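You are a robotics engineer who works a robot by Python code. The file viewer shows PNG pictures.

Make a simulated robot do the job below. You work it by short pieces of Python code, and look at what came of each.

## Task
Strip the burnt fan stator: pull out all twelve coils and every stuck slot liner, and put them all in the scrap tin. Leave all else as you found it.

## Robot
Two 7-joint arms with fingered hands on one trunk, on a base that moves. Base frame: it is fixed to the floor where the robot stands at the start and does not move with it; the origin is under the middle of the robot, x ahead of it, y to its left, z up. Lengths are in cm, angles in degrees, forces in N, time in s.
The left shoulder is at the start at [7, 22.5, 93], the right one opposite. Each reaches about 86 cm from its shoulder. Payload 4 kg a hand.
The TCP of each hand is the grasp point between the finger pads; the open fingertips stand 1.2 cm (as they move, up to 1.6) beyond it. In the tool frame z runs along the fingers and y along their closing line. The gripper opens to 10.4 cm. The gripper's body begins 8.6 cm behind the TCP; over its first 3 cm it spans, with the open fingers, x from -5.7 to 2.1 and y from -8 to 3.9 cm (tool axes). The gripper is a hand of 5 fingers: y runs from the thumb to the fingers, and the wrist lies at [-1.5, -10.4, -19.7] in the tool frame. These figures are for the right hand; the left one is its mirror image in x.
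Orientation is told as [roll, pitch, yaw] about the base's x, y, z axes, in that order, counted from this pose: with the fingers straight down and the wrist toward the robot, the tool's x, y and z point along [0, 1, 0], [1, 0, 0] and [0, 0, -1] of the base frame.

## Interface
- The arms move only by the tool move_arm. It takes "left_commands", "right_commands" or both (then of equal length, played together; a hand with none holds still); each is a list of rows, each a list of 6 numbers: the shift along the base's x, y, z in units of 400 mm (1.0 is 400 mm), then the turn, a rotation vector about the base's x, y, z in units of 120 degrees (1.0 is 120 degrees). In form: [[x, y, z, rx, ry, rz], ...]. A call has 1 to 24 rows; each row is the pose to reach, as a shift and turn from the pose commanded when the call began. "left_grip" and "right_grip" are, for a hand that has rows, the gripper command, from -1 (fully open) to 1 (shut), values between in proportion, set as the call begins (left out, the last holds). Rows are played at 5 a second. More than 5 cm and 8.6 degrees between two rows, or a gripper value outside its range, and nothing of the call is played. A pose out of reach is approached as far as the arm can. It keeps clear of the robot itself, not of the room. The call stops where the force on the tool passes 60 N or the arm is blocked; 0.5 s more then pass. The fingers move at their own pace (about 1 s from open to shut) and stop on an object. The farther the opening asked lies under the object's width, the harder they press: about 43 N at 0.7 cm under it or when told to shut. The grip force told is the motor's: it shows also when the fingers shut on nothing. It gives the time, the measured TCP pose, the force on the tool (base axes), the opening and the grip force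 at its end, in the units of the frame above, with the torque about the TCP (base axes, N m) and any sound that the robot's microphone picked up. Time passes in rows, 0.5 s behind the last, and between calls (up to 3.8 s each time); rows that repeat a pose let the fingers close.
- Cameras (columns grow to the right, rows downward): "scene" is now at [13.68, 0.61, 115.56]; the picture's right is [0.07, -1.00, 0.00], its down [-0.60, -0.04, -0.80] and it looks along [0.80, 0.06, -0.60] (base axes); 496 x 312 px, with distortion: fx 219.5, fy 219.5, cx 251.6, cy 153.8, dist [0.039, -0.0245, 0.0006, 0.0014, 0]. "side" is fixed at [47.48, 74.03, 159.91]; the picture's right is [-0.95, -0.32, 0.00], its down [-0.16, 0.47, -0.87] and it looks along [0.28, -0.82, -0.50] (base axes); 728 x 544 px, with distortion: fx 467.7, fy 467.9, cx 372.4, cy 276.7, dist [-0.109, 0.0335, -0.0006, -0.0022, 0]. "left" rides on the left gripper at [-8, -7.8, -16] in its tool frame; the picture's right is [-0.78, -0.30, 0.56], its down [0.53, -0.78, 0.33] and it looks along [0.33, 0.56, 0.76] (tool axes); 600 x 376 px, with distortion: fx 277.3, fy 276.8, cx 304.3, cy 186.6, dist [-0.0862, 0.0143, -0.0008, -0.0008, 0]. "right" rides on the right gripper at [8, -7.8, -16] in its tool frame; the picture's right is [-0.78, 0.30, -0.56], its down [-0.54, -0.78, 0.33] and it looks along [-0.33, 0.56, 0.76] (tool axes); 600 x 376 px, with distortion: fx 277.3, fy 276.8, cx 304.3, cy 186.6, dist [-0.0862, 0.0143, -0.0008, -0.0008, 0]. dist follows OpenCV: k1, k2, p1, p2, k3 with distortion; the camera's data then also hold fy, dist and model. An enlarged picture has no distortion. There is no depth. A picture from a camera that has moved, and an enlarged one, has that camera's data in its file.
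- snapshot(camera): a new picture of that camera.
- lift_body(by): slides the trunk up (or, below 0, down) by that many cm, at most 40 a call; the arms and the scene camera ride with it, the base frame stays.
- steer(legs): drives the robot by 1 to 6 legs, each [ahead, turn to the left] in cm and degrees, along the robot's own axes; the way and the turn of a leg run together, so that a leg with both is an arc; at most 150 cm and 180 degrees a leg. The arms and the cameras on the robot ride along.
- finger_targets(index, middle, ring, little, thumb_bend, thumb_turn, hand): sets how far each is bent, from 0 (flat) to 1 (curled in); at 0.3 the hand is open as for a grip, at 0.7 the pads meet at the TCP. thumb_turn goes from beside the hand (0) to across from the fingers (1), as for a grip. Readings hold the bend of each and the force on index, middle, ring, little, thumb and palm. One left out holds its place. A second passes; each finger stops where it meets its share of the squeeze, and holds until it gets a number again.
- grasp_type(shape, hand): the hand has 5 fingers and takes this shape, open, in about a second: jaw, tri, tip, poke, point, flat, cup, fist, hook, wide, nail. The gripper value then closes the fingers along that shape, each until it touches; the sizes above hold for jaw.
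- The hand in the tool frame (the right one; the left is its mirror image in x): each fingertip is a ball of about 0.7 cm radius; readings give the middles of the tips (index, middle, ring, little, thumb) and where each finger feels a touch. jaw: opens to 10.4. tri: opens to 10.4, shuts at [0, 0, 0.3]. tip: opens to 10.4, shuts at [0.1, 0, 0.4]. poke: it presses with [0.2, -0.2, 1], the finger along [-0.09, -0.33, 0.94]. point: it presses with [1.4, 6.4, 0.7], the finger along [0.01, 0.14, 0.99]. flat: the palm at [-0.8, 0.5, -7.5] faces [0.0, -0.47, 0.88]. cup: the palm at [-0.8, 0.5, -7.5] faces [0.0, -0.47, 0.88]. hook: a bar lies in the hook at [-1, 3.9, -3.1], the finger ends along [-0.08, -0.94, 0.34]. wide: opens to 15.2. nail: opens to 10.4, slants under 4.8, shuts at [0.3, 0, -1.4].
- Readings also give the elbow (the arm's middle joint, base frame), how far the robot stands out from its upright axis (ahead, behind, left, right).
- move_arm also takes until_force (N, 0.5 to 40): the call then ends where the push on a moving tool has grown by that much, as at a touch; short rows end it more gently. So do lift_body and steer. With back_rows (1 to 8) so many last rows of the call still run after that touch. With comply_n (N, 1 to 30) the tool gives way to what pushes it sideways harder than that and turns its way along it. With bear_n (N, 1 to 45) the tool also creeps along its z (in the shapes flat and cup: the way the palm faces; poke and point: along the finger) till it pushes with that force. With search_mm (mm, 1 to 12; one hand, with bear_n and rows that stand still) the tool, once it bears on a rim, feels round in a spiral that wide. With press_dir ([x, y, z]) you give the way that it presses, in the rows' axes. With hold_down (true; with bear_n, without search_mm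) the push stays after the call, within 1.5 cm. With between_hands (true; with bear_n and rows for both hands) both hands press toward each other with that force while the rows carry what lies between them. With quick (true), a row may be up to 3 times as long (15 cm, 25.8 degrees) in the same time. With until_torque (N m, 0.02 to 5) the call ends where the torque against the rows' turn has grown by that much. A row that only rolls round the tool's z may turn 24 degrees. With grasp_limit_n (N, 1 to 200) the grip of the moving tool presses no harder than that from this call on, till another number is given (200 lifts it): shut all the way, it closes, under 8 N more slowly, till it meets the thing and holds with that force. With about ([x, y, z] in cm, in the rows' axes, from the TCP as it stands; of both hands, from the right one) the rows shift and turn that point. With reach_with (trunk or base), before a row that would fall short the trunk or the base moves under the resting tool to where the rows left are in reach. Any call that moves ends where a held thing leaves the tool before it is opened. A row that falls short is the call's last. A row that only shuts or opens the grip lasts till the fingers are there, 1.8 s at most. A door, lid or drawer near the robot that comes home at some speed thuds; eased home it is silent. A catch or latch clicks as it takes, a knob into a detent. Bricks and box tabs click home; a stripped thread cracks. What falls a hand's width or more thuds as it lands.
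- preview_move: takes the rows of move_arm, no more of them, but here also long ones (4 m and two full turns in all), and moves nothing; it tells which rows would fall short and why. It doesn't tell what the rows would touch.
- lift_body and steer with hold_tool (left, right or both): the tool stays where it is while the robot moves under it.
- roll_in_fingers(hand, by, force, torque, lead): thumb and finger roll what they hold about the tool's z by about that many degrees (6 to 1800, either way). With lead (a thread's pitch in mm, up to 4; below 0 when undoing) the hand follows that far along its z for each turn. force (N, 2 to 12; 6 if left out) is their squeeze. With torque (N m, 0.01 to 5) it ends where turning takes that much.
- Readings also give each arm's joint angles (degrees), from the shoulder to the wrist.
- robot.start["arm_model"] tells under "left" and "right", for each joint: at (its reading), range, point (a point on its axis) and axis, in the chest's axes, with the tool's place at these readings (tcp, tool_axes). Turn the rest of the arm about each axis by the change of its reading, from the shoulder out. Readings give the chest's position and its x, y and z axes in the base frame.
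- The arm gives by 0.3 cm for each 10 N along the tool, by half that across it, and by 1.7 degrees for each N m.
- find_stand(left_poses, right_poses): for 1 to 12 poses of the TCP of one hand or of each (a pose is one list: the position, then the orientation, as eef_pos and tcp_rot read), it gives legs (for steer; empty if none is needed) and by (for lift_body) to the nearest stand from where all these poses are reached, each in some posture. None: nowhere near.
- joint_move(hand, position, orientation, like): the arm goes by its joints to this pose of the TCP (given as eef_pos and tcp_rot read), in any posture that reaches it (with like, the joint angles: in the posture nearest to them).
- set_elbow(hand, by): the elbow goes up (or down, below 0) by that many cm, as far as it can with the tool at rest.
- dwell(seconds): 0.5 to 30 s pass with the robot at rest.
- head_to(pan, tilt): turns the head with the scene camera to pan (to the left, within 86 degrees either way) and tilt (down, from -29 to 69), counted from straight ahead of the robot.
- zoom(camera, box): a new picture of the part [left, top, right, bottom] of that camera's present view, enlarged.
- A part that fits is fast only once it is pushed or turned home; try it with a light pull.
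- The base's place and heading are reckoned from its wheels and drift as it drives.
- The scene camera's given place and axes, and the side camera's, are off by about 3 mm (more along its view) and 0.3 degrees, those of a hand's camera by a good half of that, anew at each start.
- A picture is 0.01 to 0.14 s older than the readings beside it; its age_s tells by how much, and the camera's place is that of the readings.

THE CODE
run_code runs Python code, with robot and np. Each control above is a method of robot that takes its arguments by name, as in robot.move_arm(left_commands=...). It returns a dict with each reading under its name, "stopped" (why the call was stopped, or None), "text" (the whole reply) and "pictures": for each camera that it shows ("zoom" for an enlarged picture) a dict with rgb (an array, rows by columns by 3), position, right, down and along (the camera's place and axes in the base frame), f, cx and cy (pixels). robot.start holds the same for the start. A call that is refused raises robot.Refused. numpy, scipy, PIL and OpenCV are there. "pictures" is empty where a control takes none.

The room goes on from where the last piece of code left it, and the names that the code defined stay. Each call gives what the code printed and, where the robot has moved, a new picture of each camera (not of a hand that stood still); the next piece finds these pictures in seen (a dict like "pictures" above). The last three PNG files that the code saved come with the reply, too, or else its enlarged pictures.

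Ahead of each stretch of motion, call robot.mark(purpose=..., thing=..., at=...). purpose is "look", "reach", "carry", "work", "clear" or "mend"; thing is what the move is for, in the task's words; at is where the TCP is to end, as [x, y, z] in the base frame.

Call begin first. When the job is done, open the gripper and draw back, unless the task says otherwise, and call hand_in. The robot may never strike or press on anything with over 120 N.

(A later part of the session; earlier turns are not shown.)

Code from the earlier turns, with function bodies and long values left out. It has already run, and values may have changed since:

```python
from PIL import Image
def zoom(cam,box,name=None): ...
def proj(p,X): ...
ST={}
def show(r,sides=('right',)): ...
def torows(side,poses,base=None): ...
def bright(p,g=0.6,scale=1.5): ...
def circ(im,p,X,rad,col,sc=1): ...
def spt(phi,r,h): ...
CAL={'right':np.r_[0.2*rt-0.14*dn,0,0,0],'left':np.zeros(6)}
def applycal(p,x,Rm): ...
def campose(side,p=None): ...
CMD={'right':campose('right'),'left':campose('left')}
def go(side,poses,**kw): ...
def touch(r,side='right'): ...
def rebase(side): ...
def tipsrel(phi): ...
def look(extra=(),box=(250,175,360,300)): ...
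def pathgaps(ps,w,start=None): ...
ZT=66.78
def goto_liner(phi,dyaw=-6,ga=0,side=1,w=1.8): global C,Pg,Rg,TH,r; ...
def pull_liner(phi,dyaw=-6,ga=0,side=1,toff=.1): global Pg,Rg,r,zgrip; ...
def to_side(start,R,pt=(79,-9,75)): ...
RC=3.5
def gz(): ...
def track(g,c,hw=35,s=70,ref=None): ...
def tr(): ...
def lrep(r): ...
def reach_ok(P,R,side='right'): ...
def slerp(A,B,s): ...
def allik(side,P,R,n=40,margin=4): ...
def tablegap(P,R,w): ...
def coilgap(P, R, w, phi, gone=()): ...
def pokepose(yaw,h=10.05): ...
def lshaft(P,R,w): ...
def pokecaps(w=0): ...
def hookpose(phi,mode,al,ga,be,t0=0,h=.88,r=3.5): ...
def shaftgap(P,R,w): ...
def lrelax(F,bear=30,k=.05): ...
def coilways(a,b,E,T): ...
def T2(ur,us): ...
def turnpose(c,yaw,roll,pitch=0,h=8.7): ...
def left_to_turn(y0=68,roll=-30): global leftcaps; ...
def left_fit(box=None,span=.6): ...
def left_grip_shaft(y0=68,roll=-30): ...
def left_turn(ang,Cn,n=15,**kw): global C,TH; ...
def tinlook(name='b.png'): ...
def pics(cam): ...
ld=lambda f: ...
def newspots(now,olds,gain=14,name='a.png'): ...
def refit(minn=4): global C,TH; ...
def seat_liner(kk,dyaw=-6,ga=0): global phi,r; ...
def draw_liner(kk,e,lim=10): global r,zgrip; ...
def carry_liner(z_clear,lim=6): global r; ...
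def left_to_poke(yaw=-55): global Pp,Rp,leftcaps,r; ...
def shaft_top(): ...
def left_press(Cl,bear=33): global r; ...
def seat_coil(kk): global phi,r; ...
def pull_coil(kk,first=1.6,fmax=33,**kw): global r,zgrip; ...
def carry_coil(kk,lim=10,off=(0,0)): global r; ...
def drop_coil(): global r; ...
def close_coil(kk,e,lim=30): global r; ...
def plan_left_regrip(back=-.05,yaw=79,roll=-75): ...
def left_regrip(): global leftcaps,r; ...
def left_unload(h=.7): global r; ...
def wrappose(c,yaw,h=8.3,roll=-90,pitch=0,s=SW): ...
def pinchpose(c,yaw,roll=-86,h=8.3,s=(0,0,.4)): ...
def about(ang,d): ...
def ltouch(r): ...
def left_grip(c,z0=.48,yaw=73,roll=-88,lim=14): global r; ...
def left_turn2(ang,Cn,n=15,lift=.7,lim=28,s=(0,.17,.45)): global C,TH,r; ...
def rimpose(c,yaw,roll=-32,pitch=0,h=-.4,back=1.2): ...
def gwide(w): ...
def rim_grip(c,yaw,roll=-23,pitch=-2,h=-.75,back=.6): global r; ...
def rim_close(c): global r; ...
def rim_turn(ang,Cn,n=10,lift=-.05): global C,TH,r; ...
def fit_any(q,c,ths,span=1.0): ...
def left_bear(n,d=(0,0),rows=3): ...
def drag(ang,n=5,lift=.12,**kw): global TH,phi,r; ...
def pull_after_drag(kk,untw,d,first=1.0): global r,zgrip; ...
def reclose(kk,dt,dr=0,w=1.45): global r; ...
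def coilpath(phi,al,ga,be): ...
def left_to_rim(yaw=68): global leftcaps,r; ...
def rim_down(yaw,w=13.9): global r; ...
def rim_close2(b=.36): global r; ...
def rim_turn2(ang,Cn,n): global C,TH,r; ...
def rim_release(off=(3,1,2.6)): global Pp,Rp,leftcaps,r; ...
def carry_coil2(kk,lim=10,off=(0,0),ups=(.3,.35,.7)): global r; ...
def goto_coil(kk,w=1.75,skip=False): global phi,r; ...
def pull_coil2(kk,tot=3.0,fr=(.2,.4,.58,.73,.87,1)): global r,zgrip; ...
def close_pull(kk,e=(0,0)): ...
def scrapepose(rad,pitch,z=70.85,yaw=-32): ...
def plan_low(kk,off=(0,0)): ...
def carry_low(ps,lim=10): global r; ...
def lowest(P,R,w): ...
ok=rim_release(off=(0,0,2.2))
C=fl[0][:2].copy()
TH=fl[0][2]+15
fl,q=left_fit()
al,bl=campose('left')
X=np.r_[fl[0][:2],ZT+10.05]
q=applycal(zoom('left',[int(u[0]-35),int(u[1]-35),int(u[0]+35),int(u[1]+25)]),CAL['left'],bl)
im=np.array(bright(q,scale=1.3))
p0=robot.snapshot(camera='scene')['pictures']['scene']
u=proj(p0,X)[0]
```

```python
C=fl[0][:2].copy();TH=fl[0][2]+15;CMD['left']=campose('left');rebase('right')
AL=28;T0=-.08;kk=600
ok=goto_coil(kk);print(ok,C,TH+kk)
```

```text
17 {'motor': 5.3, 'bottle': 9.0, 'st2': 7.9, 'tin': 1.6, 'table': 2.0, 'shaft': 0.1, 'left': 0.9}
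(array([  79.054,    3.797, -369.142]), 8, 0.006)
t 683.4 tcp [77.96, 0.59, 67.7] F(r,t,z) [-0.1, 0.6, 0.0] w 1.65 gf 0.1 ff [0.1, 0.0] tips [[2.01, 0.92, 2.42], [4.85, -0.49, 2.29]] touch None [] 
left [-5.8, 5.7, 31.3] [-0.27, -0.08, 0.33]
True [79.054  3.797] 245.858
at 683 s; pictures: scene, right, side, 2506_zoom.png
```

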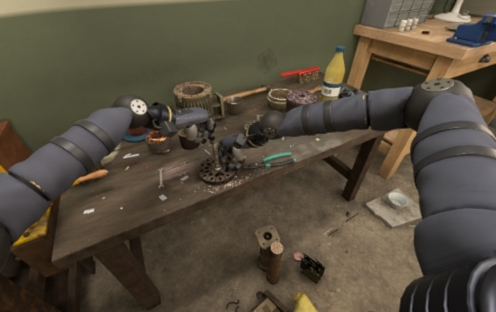

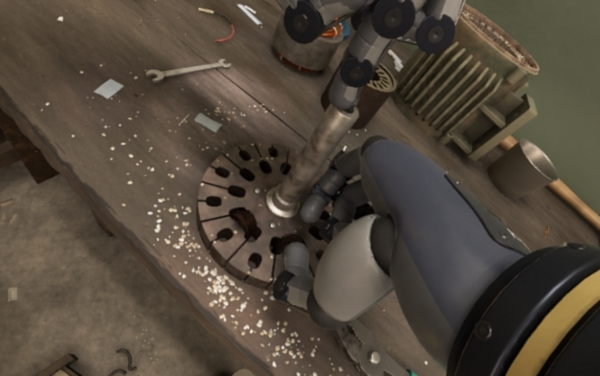

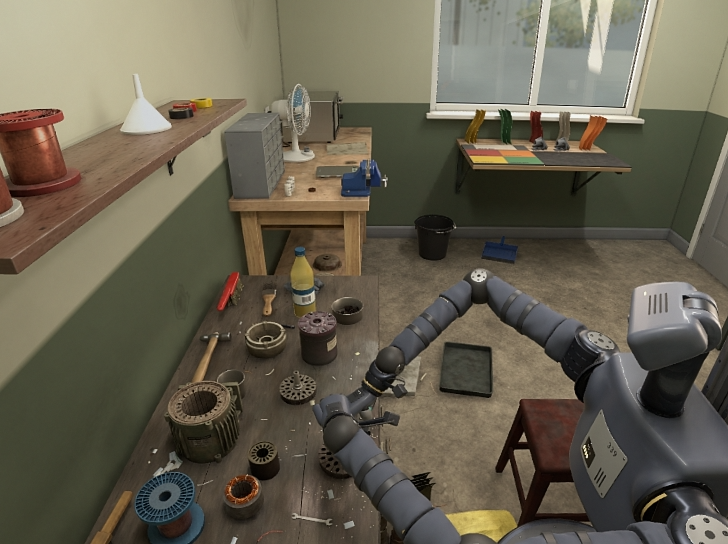

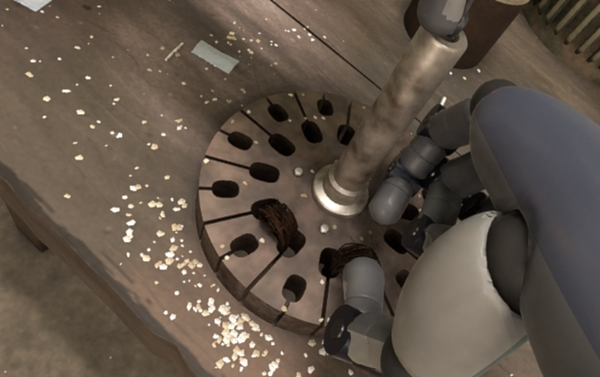

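```python
r=lrelax([-5.8,5.7,31.3],bear=33,k=.05);print(refit())
robot.mark(purpose='reach',thing='coil',at=list(hookpose(TH+kk,'i',AL,0,-3,T0)[0]))
e=seat_coil(kk);print(r['left_wrist_force'])
```

```text
684.1 [78.62, 4.42, 77.45] [78.74  4.54 77.41] [-5.9, 6.8, 31.4] [32.1, 0.1, 0.0, 0.0, 0.0, 0.0] 0.0 [[-0.22, 0.32, 0.4], [0.87, -0.39, -4.72], [-0.61, -0.29, -4.04]]
[-5.9, 6.8, 31.4]
(array([  79.067,    3.808, -369.135]), 8, 0.005)
(array([  79.09 ,    3.86 , -369.202]), 8, 0.009)
t 685.4 tcp [77.65, 0.59, 66.18] F(r,t,z) [1.4, -1.2, 5.4] w 1.71 gf 0.0 ff [0.1, 5.3] tips [[2.06, 0.61, 0.97], [4.82, -0.74, 0.89]] touch [[5.13, -0.61, -0.04]] [] 
err [ 0.06 -0.02]
[-6.5, 8.0, 31.1]
at 685 s; pictures: scene, right, side, a.png
```

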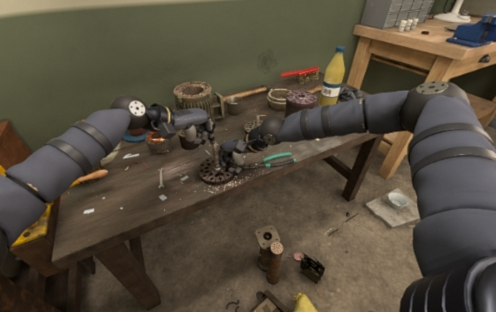

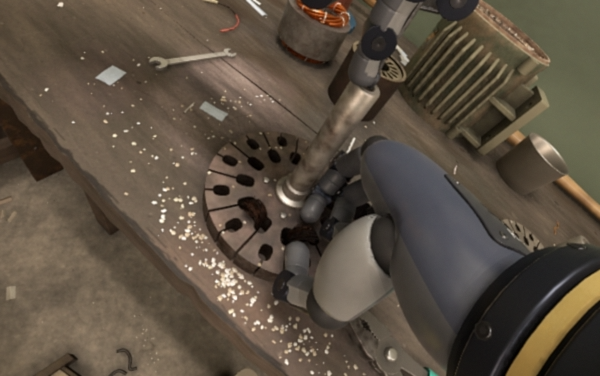

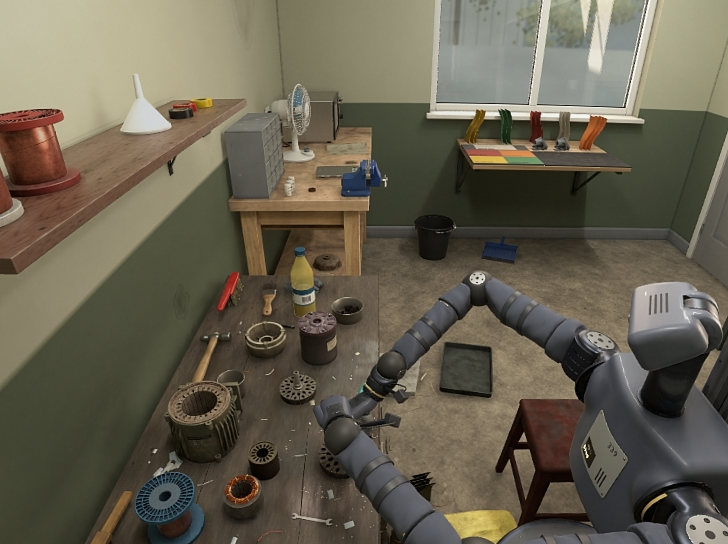

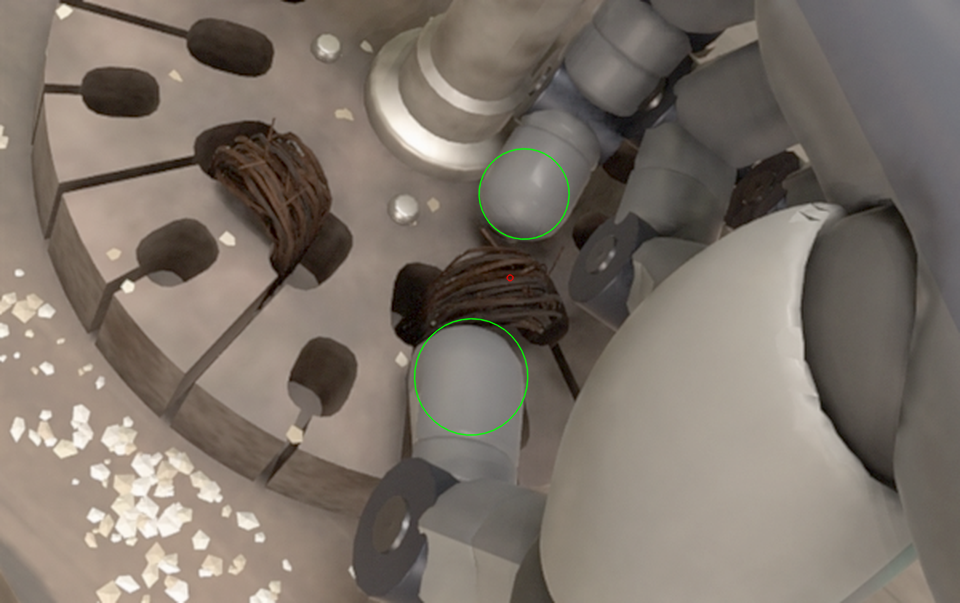

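```python
r=lrelax([-6.5,8.0,31.1],bear=33,k=.042);print(refit());print(tipsrel(TH+kk),r['right_finger forces'])
```

```text
686.5 [78.35, 4.87, 77.47] [78.61  4.87 77.37] [-5.0, 4.3, 32.4] [32.9, 0.0, 0.0, 0.0, 0.0, 0.0] 0.0 [[-0.11, 0.65, 0.45], [0.87, -0.39, -4.72], [-0.61, -0.29, -4.04]]
[-5.0, 4.3, 32.4]
(array([  79.099,    3.861, -369.214]), 8, 0.008)
[[2.05, 0.61, 0.99], [4.81, -0.75, 0.89]] [0.0, 0.0, 0.0, 0.0, 6.4, 0.0]
at 687 s; pictures: scene, side, 2532_zoom.png
```

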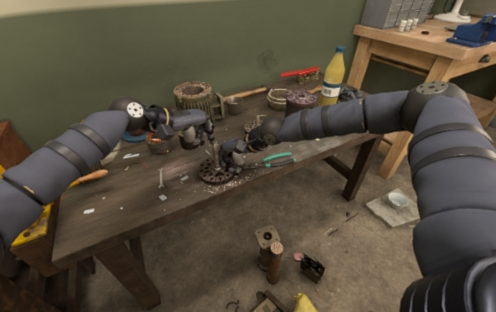

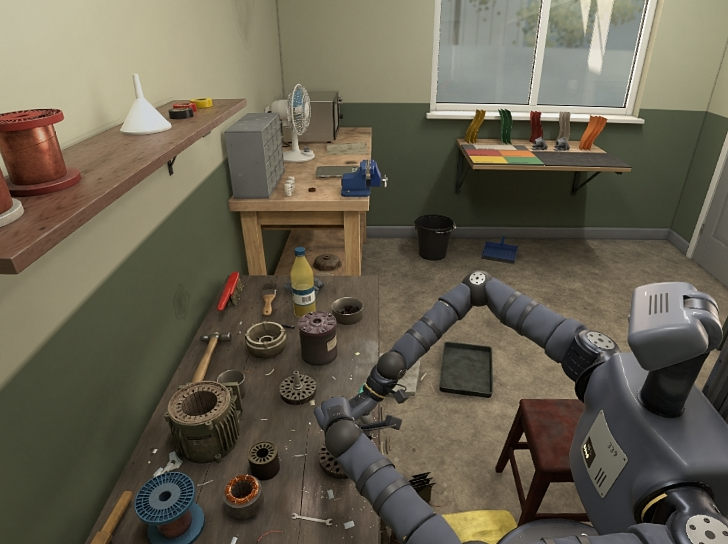

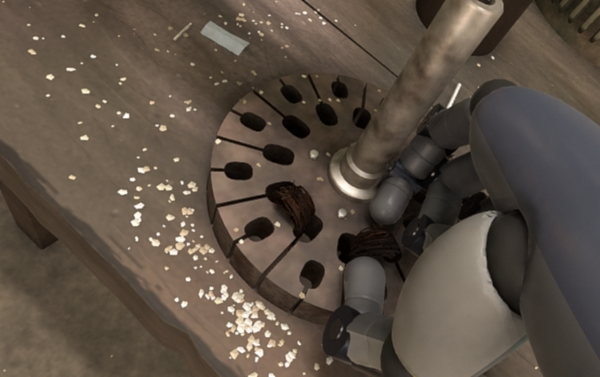

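```python
r=lrelax([-5.0,4.3,32.4],bear=33,k=.04)
tp,tc=close_coil(kk,np.array([0,0.]))
hook=len(tc)>1 and tc[0][2]>.68 and tp[0][0]>2.42;print('hook',hook,r['left_wrist_force'])
look([spt(TH+kk,RC,1.15)],box=(235,170,365,300))
```

```text
687.6 [78.23, 4.83, 77.37] [78.46  4.78 77.38] [0.9, 2.5, 32.8] [32.8, 0.0, 0.1, 0.1, 0.0, 0.0] 0.1 [[-0.05, 0.69, 0.49], [0.87, -0.39, -4.72], [-0.61, -0.29, -4.04]]
[0.9, 2.5, 32.8]
t 689.5 tcp [77.56, 0.57, 66.36] F(r,t,z) [-0.1, -2.3, 3.6] w 0.35 gf 30.2 ff [27.2, 25.1] tips [[3.04, -0.02, 1.22], [4.74, -0.72, 0.96]] touch [[3.12, -0.21, 0.89], [3.97, -0.96, 0.34]] [] 
[[0.37, 0.69, -1.56], [0.2, -1.16, -1.53]] ['left_mean force: [3.62, -0.81, 33.57]', 'right_mean force: [-2.04, 1.05, 3.58]', 'right_touch: [[0.42, 0.5, -1.22], -, -, -, [0.59, -0.65, -0.74]]']
hook True [4.1, -1.6, 33.3]
at 690 s; pictures: scene, right, side, a.png
```

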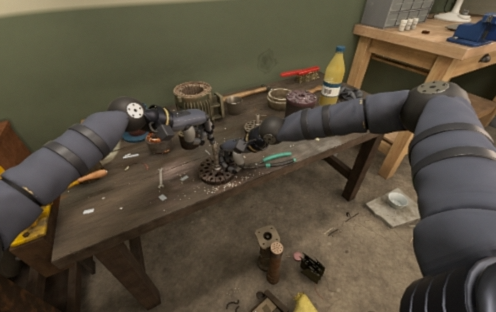

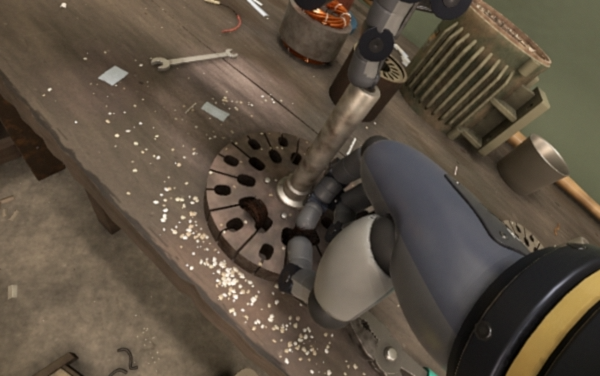

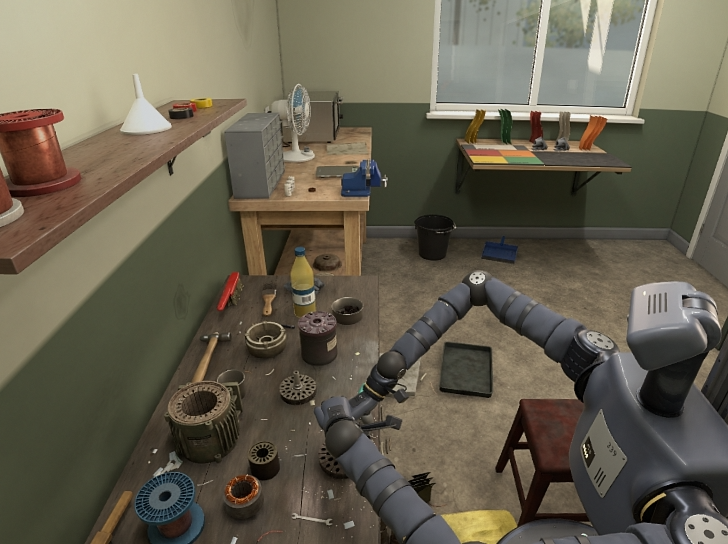

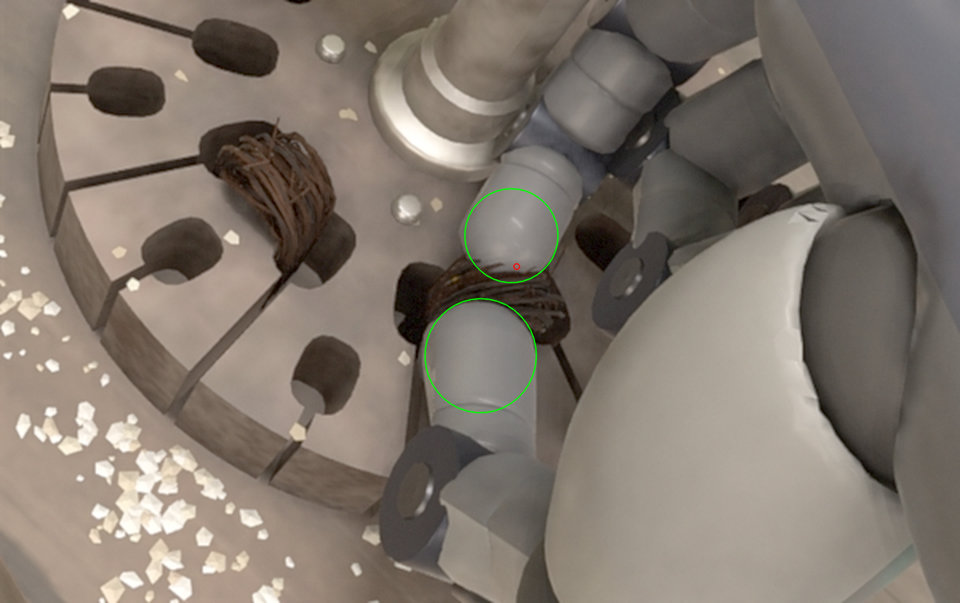

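```python
ok=pull_coil(kk,first=2.0);print(ok,r['right_finger forces'])
```

```text
t 690.9 tcp [77.49, 0.6, 66.71] F(r,t,z) [-7.5, -2.9, -19.9] w 0.01 gf 29.8 ff [25.2, 20.8] tips [[2.98, 0.12, 1.08], [4.68, -0.55, 1.13]] touch [[3.26, -0.09, 1.05], [4.0, -0.8, 0.54]] [] 
t 691.7 tcp [77.42, 0.49, 66.72] F(r,t,z) [-9.2, -3.2, -25.8] w 0.01 gf 29.7 ff [27.8, 26.2] tips [[2.84, 0.05, 1.21], [4.54, -0.62, 1.27]] touch [[3.04, -0.17, 0.99], [3.87, -0.81, 0.69]] [] 
     [[0.32, 0.78, -1.17], [0.19, -1.03, -1.41]] [4.2, -5.0, 34.2]
t 692.6 tcp [77.69, 0.44, 68.98] F(r,t,z) [-0.6, 0.7, -0.7] w 0.01 gf 14.1 ff [19.7, 21.5] tips [[3.09, 0.23, 3.38], [4.67, -0.47, 3.42]] touch [[3.41, 0.03, 3.13], [4.12, -0.54, 3.07]] ['heard: pop'] 
     [[0.38, 0.72, -1.17], [0.32, -0.99, -1.4]] [5.2, -2.9, 31.7]
rise 2.53 [[0.38, 0.72, -1.17], [0.32, -0.99, -1.4]] ['right_touch: [[0.36, 0.31, -0.96], -, -, -, [0.54, -0.58, -0.94]]', 'heard: pop']
True [19.7, 0.1, 0.0, 0.0, 21.5, 0.0]
at 693 s; pictures: scene, right, side, a.png, b.png
```

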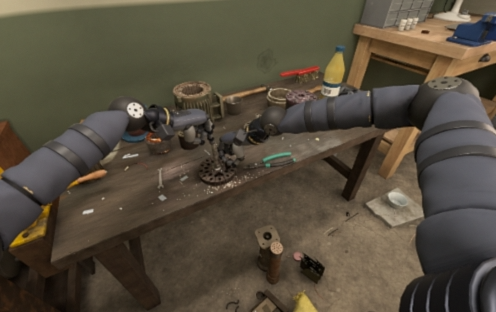

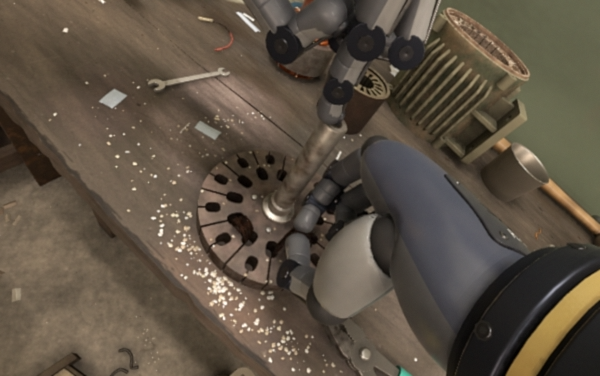

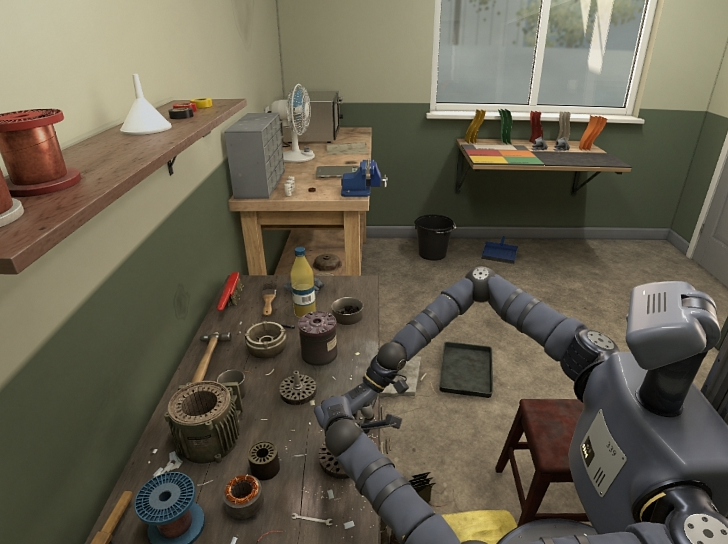

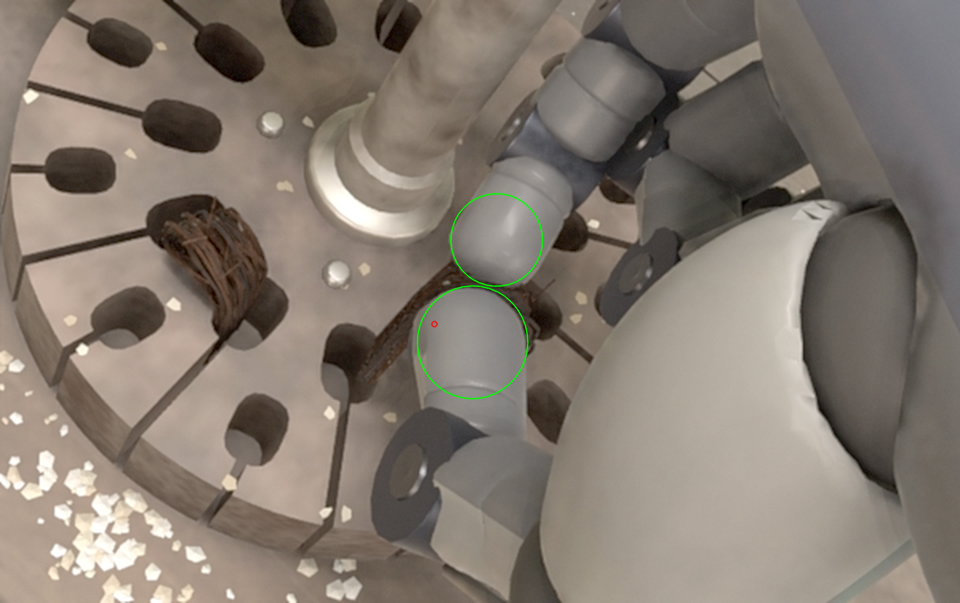

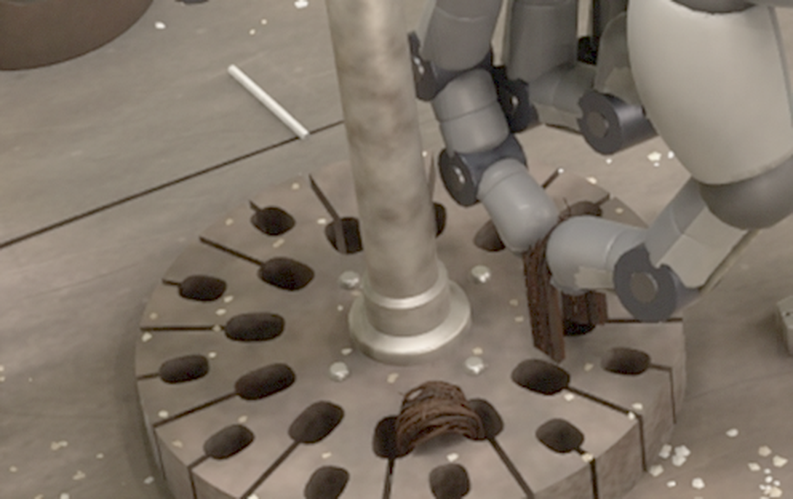

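```python
ps=plan_low(kk);print(len(ps),pathgaps(ps,.5));a,b=CMD['right']
robot.mark(purpose='carry',thing='coil',at=list(ps[-1][0]))
a1=ps[0][0]
r=go('right',[(a+(a1-a)*.5,b),(a1,b),(a1,b)],grip=1,grasp_limit_n=6);show(r);print(r['right_fingertips'][::4],touch(r))
look(box=(235,170,365,300))
p0=robot.snapshot(camera='scene')['pictures']['scene'];u=proj(p0,a1)[0]
bright(zoom('scene',[int(u[0]-12),int(u[1]-9),int(u[0]+12),int(u[1]+9)]),g=.5,scale=1.6).save('b.png')
```

```text
18 {'motor': 1.7, 'bottle': 8.6, 'st2': 6.3, 'tin': 1.7, 'table': 3.6, 'shaft': 0.3, 'left': 1.1}
t 694.3 stopped None
  right [77.42, 0.31, 69.46] [13.7, -6.1, 38.2] F [0.1, -0.4, 1.0] w 0.01 gf 3.1 ff [5.9, 0.0, 0.1, 0.1, 6.3, 0.0]
[[0.38, 0.72, -1.17], [0.25, -1.06, -1.41]] ['right_touch: [[0.24, 0.36, -1.24], -, -, -, [0.32, -0.59, -1.29]]']
at 694 s; pictures: scene, right, side, a.png, b.png
```

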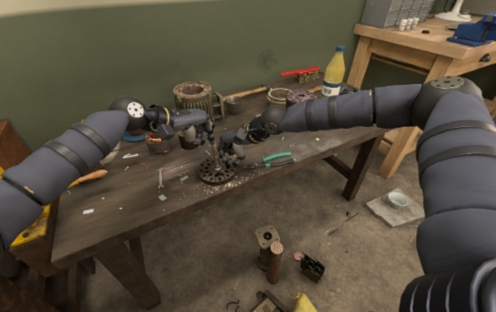

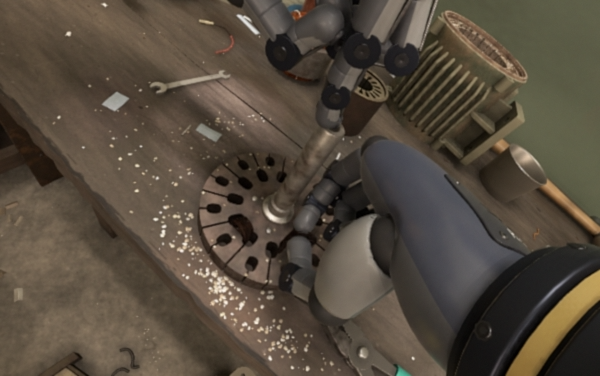

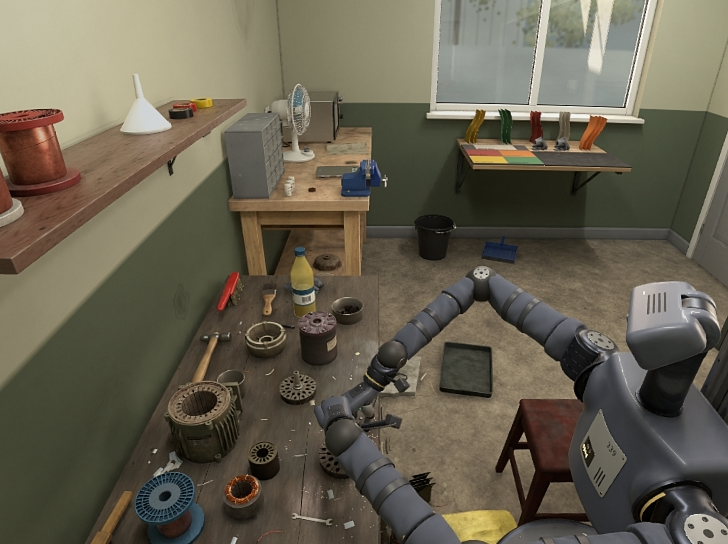

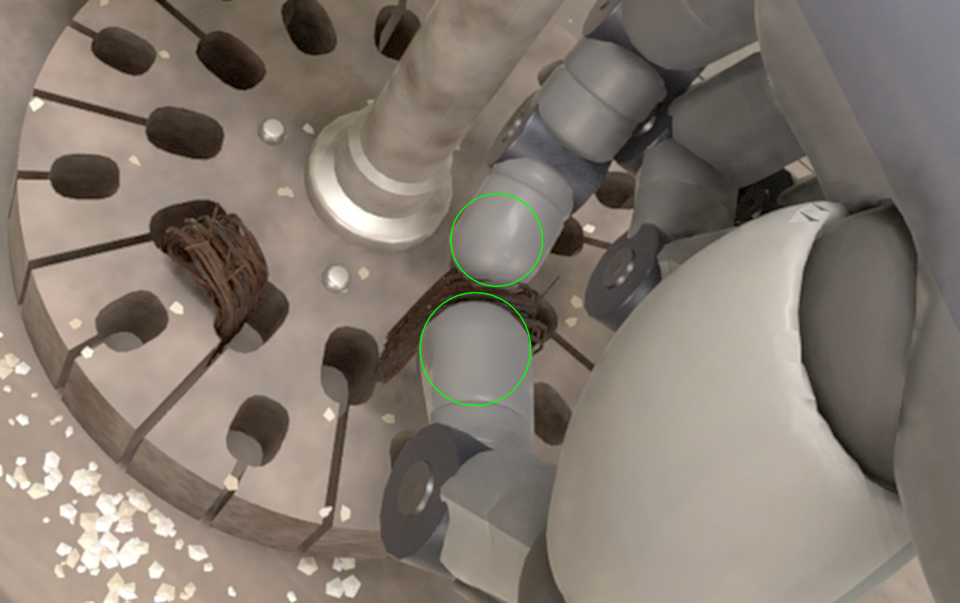

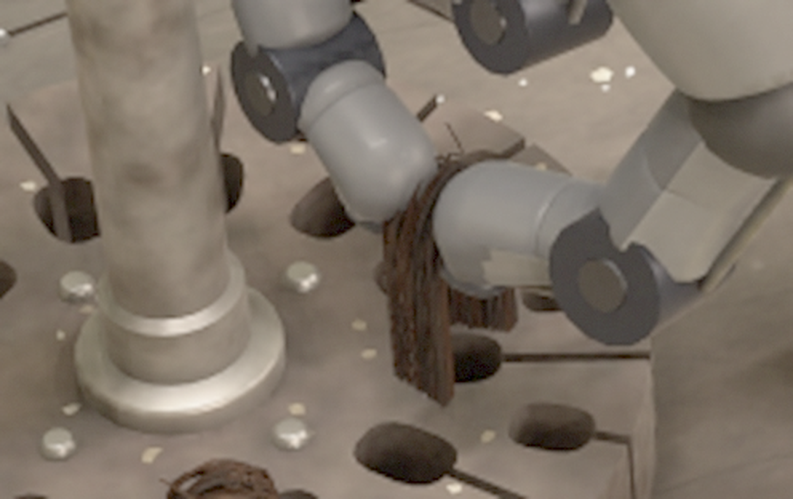

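```python
ps2=ps[1:];pv=robot.preview_move(right_commands=torows('right',ps2,CMD['right']))['text'];print(pv[:40])
if pv.startswith('every'):
    ok=carry_low(ps2,lim=6);print(ok)
    if ok: drop_coil()
    else: tinlook('a.png')
```

```text
every row is in reach
right fingertips a
t 698.3 stopped None
  right [99.84, -54.11, 71.94] [0.4, -29.8, -32.3] F [0.7, 0.6, -0.7] w 0.01 gf 3.3 ff [6.5, 0.0, 0.0, 0.1, 6.6, 0.0]
['right_touch: [[0.4, 0.4, -1.07], -, -, -, [0.35, -0.57, -1.11]]'] [[0.38, 0.72, -1.17], [0.25, -1.06, -1.41]]
True
t 699.8 stopped None
  right [99.87, -54.09, 71.98] [0.5, -29.9, -32.3] F [0.5, 0.2, -0.1] w 1.94 gf 0.0 ff [0.0, 0.0, 0.1, 0.1, 0.0, 0.0]
['left_mean force: [4.76, -3.59, 32.64]', 'right_mean force: [-0.07, 0.06, 0.01]']
at 700 s; pictures: scene, right, side, a.png, b.png
```

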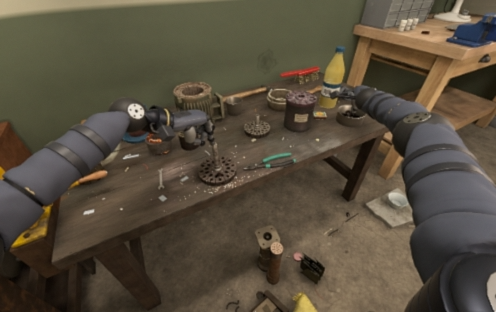

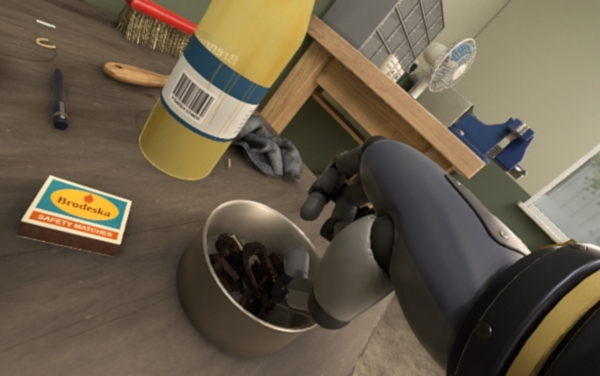

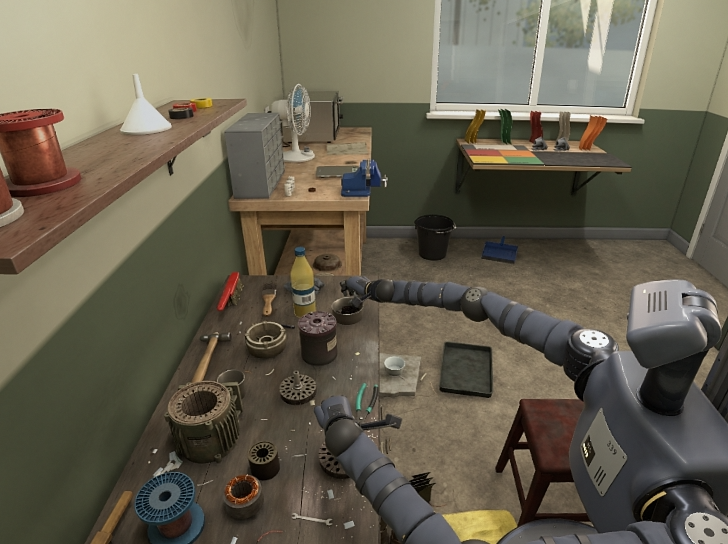

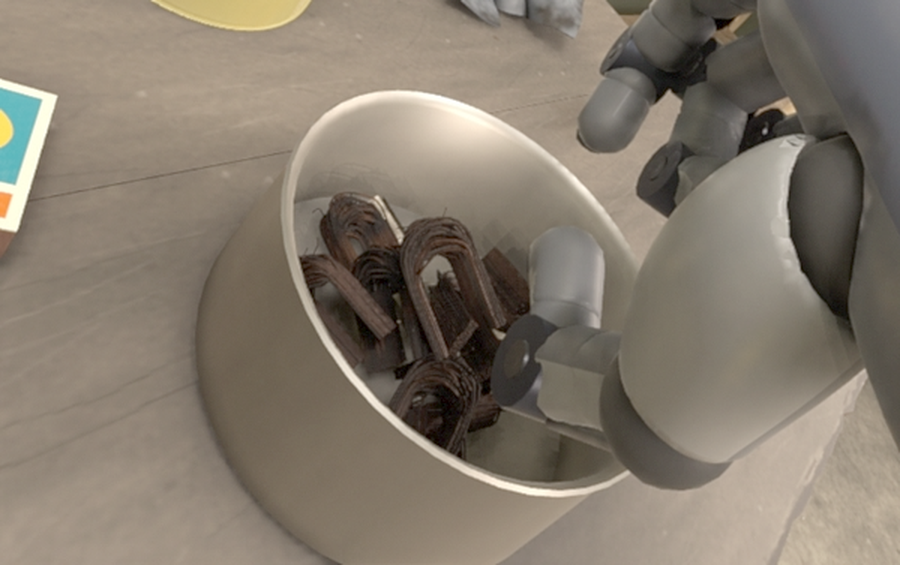

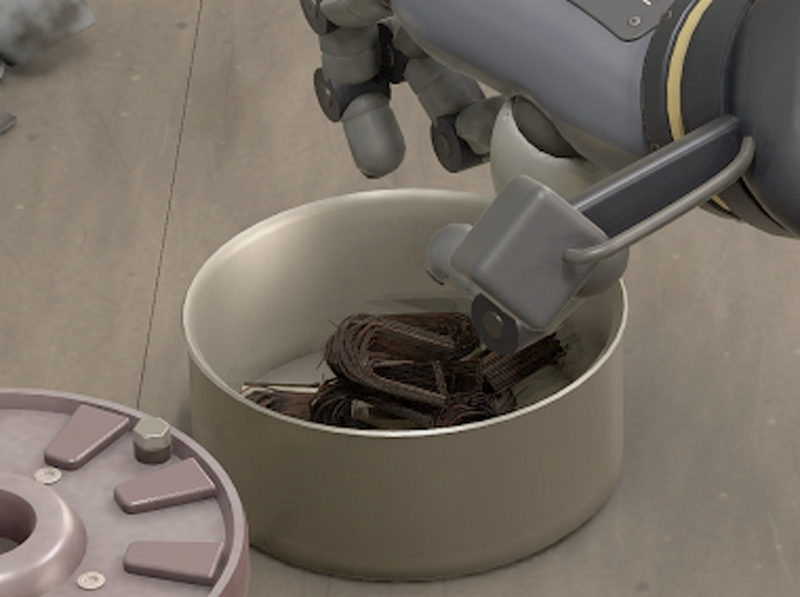

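```python
fl,q=left_fit();print(fl)
C=fl[0][:2].copy();TH=fl[0][2]+15;CMD['left']=campose('left');rebase('right')
AL=28;T0=-.08;kk=540
ok=goto_coil(kk);print(ok,C,TH+kk)
if ok:
    e=seat_coil(kk);print(r['left_wrist_force'])
```

```text
(array([  79.205,    3.694, -369.476]), 12, 0.004)
18 {'motor': 5.4, 'bottle': 9.0, 'st2': 12.7, 'tin': 1.7, 'table': 2.0, 'shaft': 0.1, 'left': 1.1}
(array([  79.047,    3.728, -369.524]), 8, 0.003)
t 704.1 tcp [75.64, 3.09, 67.57] F(r,t,z) [-0.8, -0.2, -0.1] w 1.81 gf 0.1 ff [0.1, 0.0] tips [[2.11, 0.93, 2.2], [5.09, -0.48, 2.03]] touch None [] 
left [3.8, -3.0, 31.8] [-0.16, 0.41, 0.4]
True [79.047  3.728] 185.476
(array([  79.115,    3.703, -369.655]), 8, 0.005)
t 705.4 tcp [75.56, 3.49, 66.28] F(r,t,z) [1.9, 0.5, 7.0] w 1.81 gf 0.1 ff [0.1, 6.3] tips [[2.15, 0.42, 1.04], [5.08, -0.92, 0.93]] touch [[5.26, -0.82, 0.08]] [] 
err [-0.12  0.17]
[6.0, -3.4, 31.5]
at 705 s; pictures: scene, right, side, a.png
```

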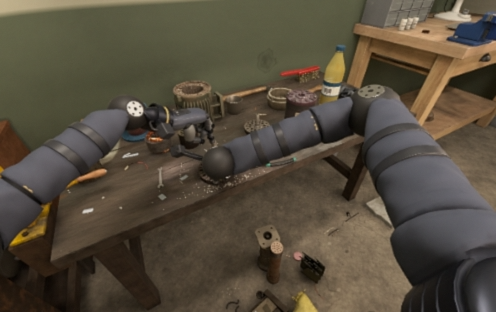

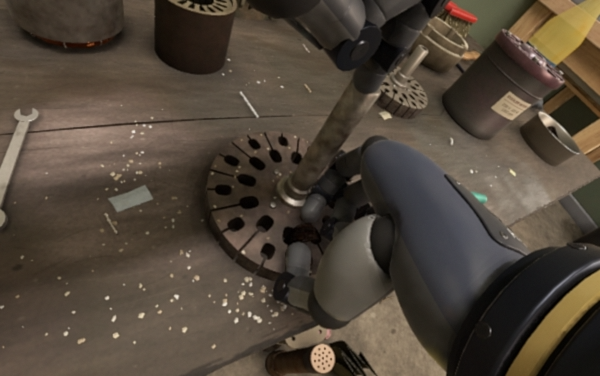

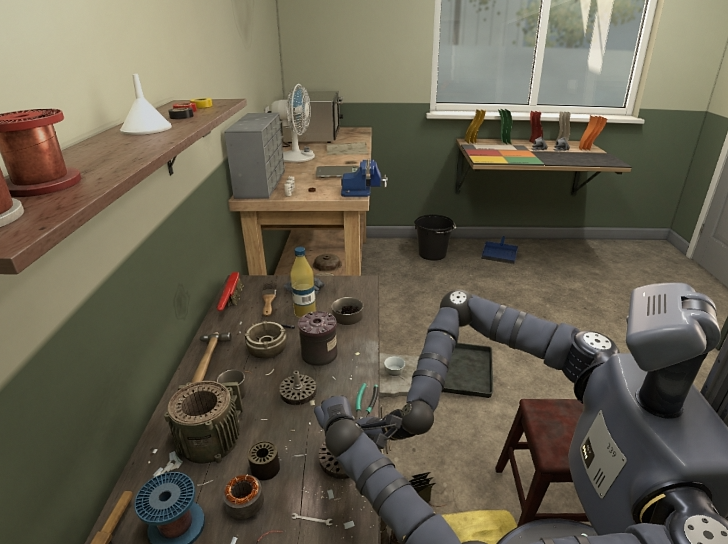

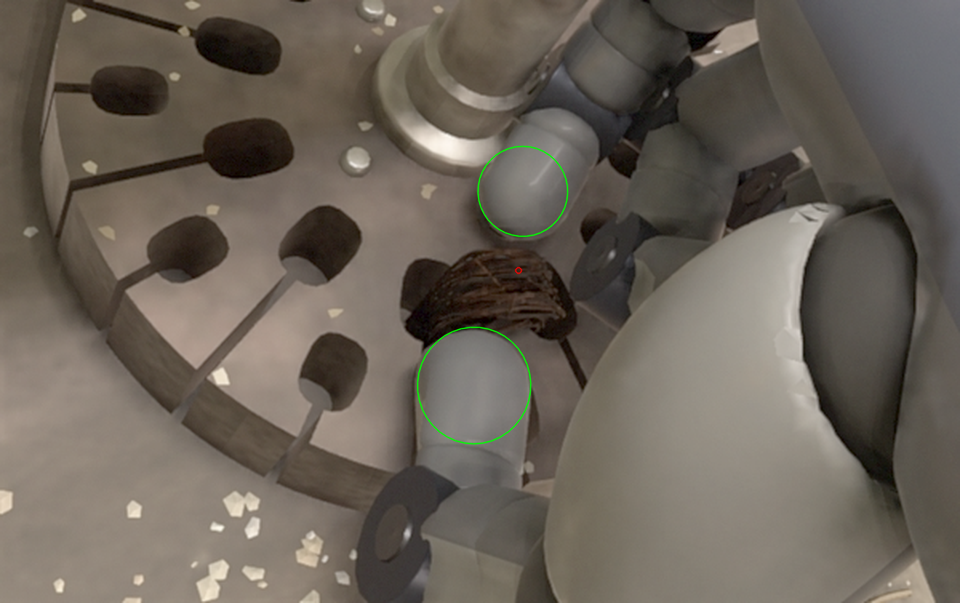

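```python
tp,tc=close_coil(kk,np.array([0,0.]))
hook=len(tc)>1 and tc[0][2]>.68 and tp[0][0]>2.42;print('hook',hook,r['left_wrist_force'])
if hook:
    ok=pull_coil(kk,first=2.0);print(ok,r['right_finger forces'])
else: look([spt(TH+kk,RC,1.15)],box=(235,170,365,300))
```

```text
t 707.3 tcp [75.64, 3.63, 66.24] F(r,t,z) [-0.4, -2.8, 2.8] w 0.49 gf 29.7 ff [26.1, 26.9] tips [[2.77, 0.04, 1.02], [4.75, -0.75, 0.97]] touch [[3.18, 0.02, 0.91], [4.04, -0.95, 0.37]] [] 
[[0.38, 0.95, -1.43], [0.22, -1.16, -1.65]] ['left_mean force: [4.45, -3.42, 32.05]', 'right_mean force: [0.11, 2.78, 2.82]', 'right_touch: [[0.2, 0.57, -1.41], -, -, -, [0.56, -0.69, -0.9]]']
hook True [4.1, -4.0, 31.5]
t 708.6 tcp [75.56, 3.56, 66.61] F(r,t,z) [-4.7, -5.5, -21.1] w 0.0 gf 30.3 ff [30.4, 19.3] tips [[2.78, 0.09, 1.04], [4.61, -0.69, 1.06]] touch [[3.16, -0.02, 0.87], [3.85, -0.72, 0.45]] [] 
t 709.6 tcp [75.72, 3.5, 68.42] F(r,t,z) [-0.2, -0.5, -0.7] w 0.0 gf 15.4 ff [0.0, 0.1] tips [[3.16, -0.28, 3.39], [4.0, -0.24, 3.31]] touch None ['heard: pop'] 
     [[0.55, 0.19, -1.56], [0.13, -0.54, -1.67]] [4.6, -3.2, 32.3]
rise 2.28 [[0.55, 0.19, -1.56], [0.13, -0.54, -1.67]] ['heard: pop']
True [0.0, 0.0, 0.0, 0.0, 0.1, 0.0]
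at 710 s; pictures: scene, right, side, a.png, b.png
```

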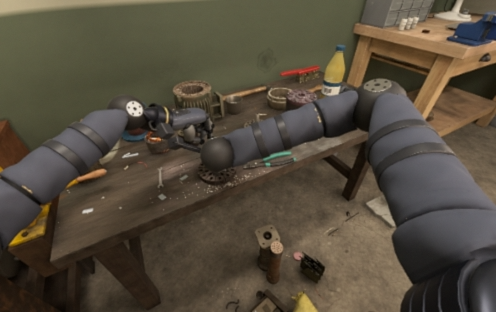

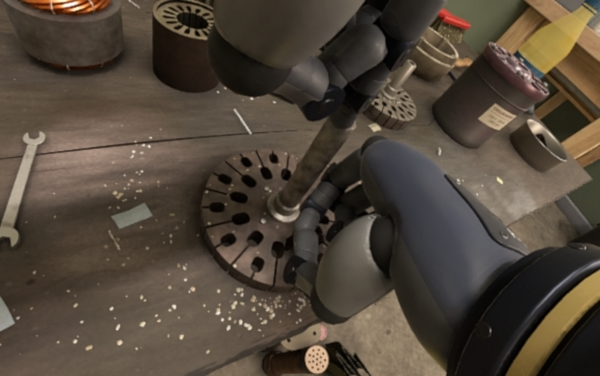

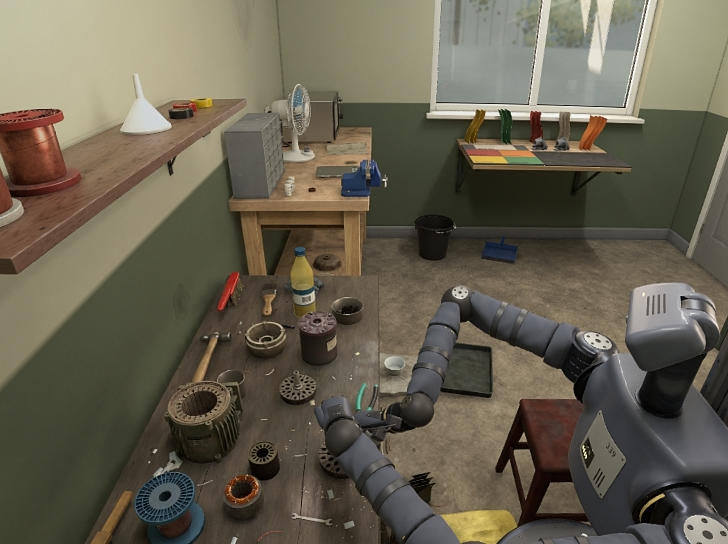

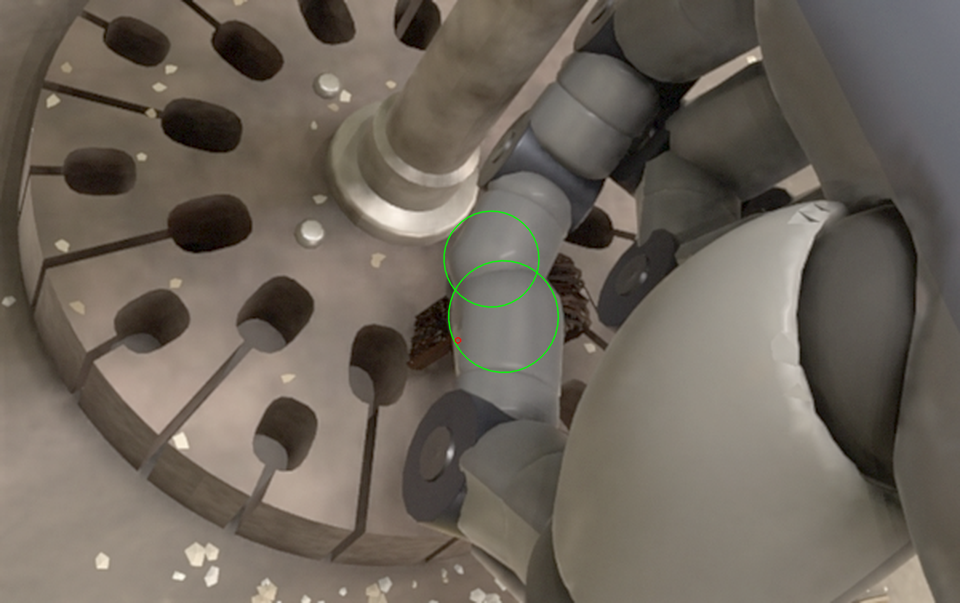

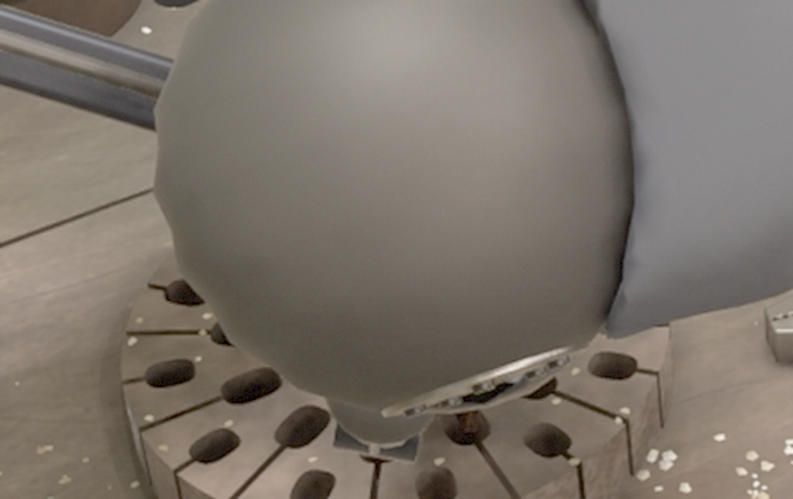

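```python
a,b=campose('right');X=a+b@np.array([.3,-.2,0])
pl=robot.snapshot(camera='left')['pictures']['left'];u=proj(pl,X)[0];print(u)
al,bl=campose('left');ql=applycal(zoom('left',[int(u[0]-45),int(u[1]-35),int(u[0]+45),int(u[1]+35)]),CAL['left'],bl);bright(ql,g=.5,scale=1.6).save('a.png')
pr=zoom('right',[275,210,335,265]);qr=applycal(pr,CAL['right'],b);bright(pr,g=.45,scale=1.6).save('b.png')
p1=robot.snapshot(camera='side')['pictures']['side'];u=proj(p1,X)[0]
bright(zoom('side',[int(u[0]-20),int(u[1]-15),int(u[0]+20),int(u[1]+15)]),g=.5,scale=1.2).save('c.png');print(ql['rgb'].shape,pr['rgb'].shape)
```

```text
[396.98168666 289.92643428]
(377, 600, 3) (377, 600, 3)
at 710 s; pictures: a.png, b.png, c.png
```

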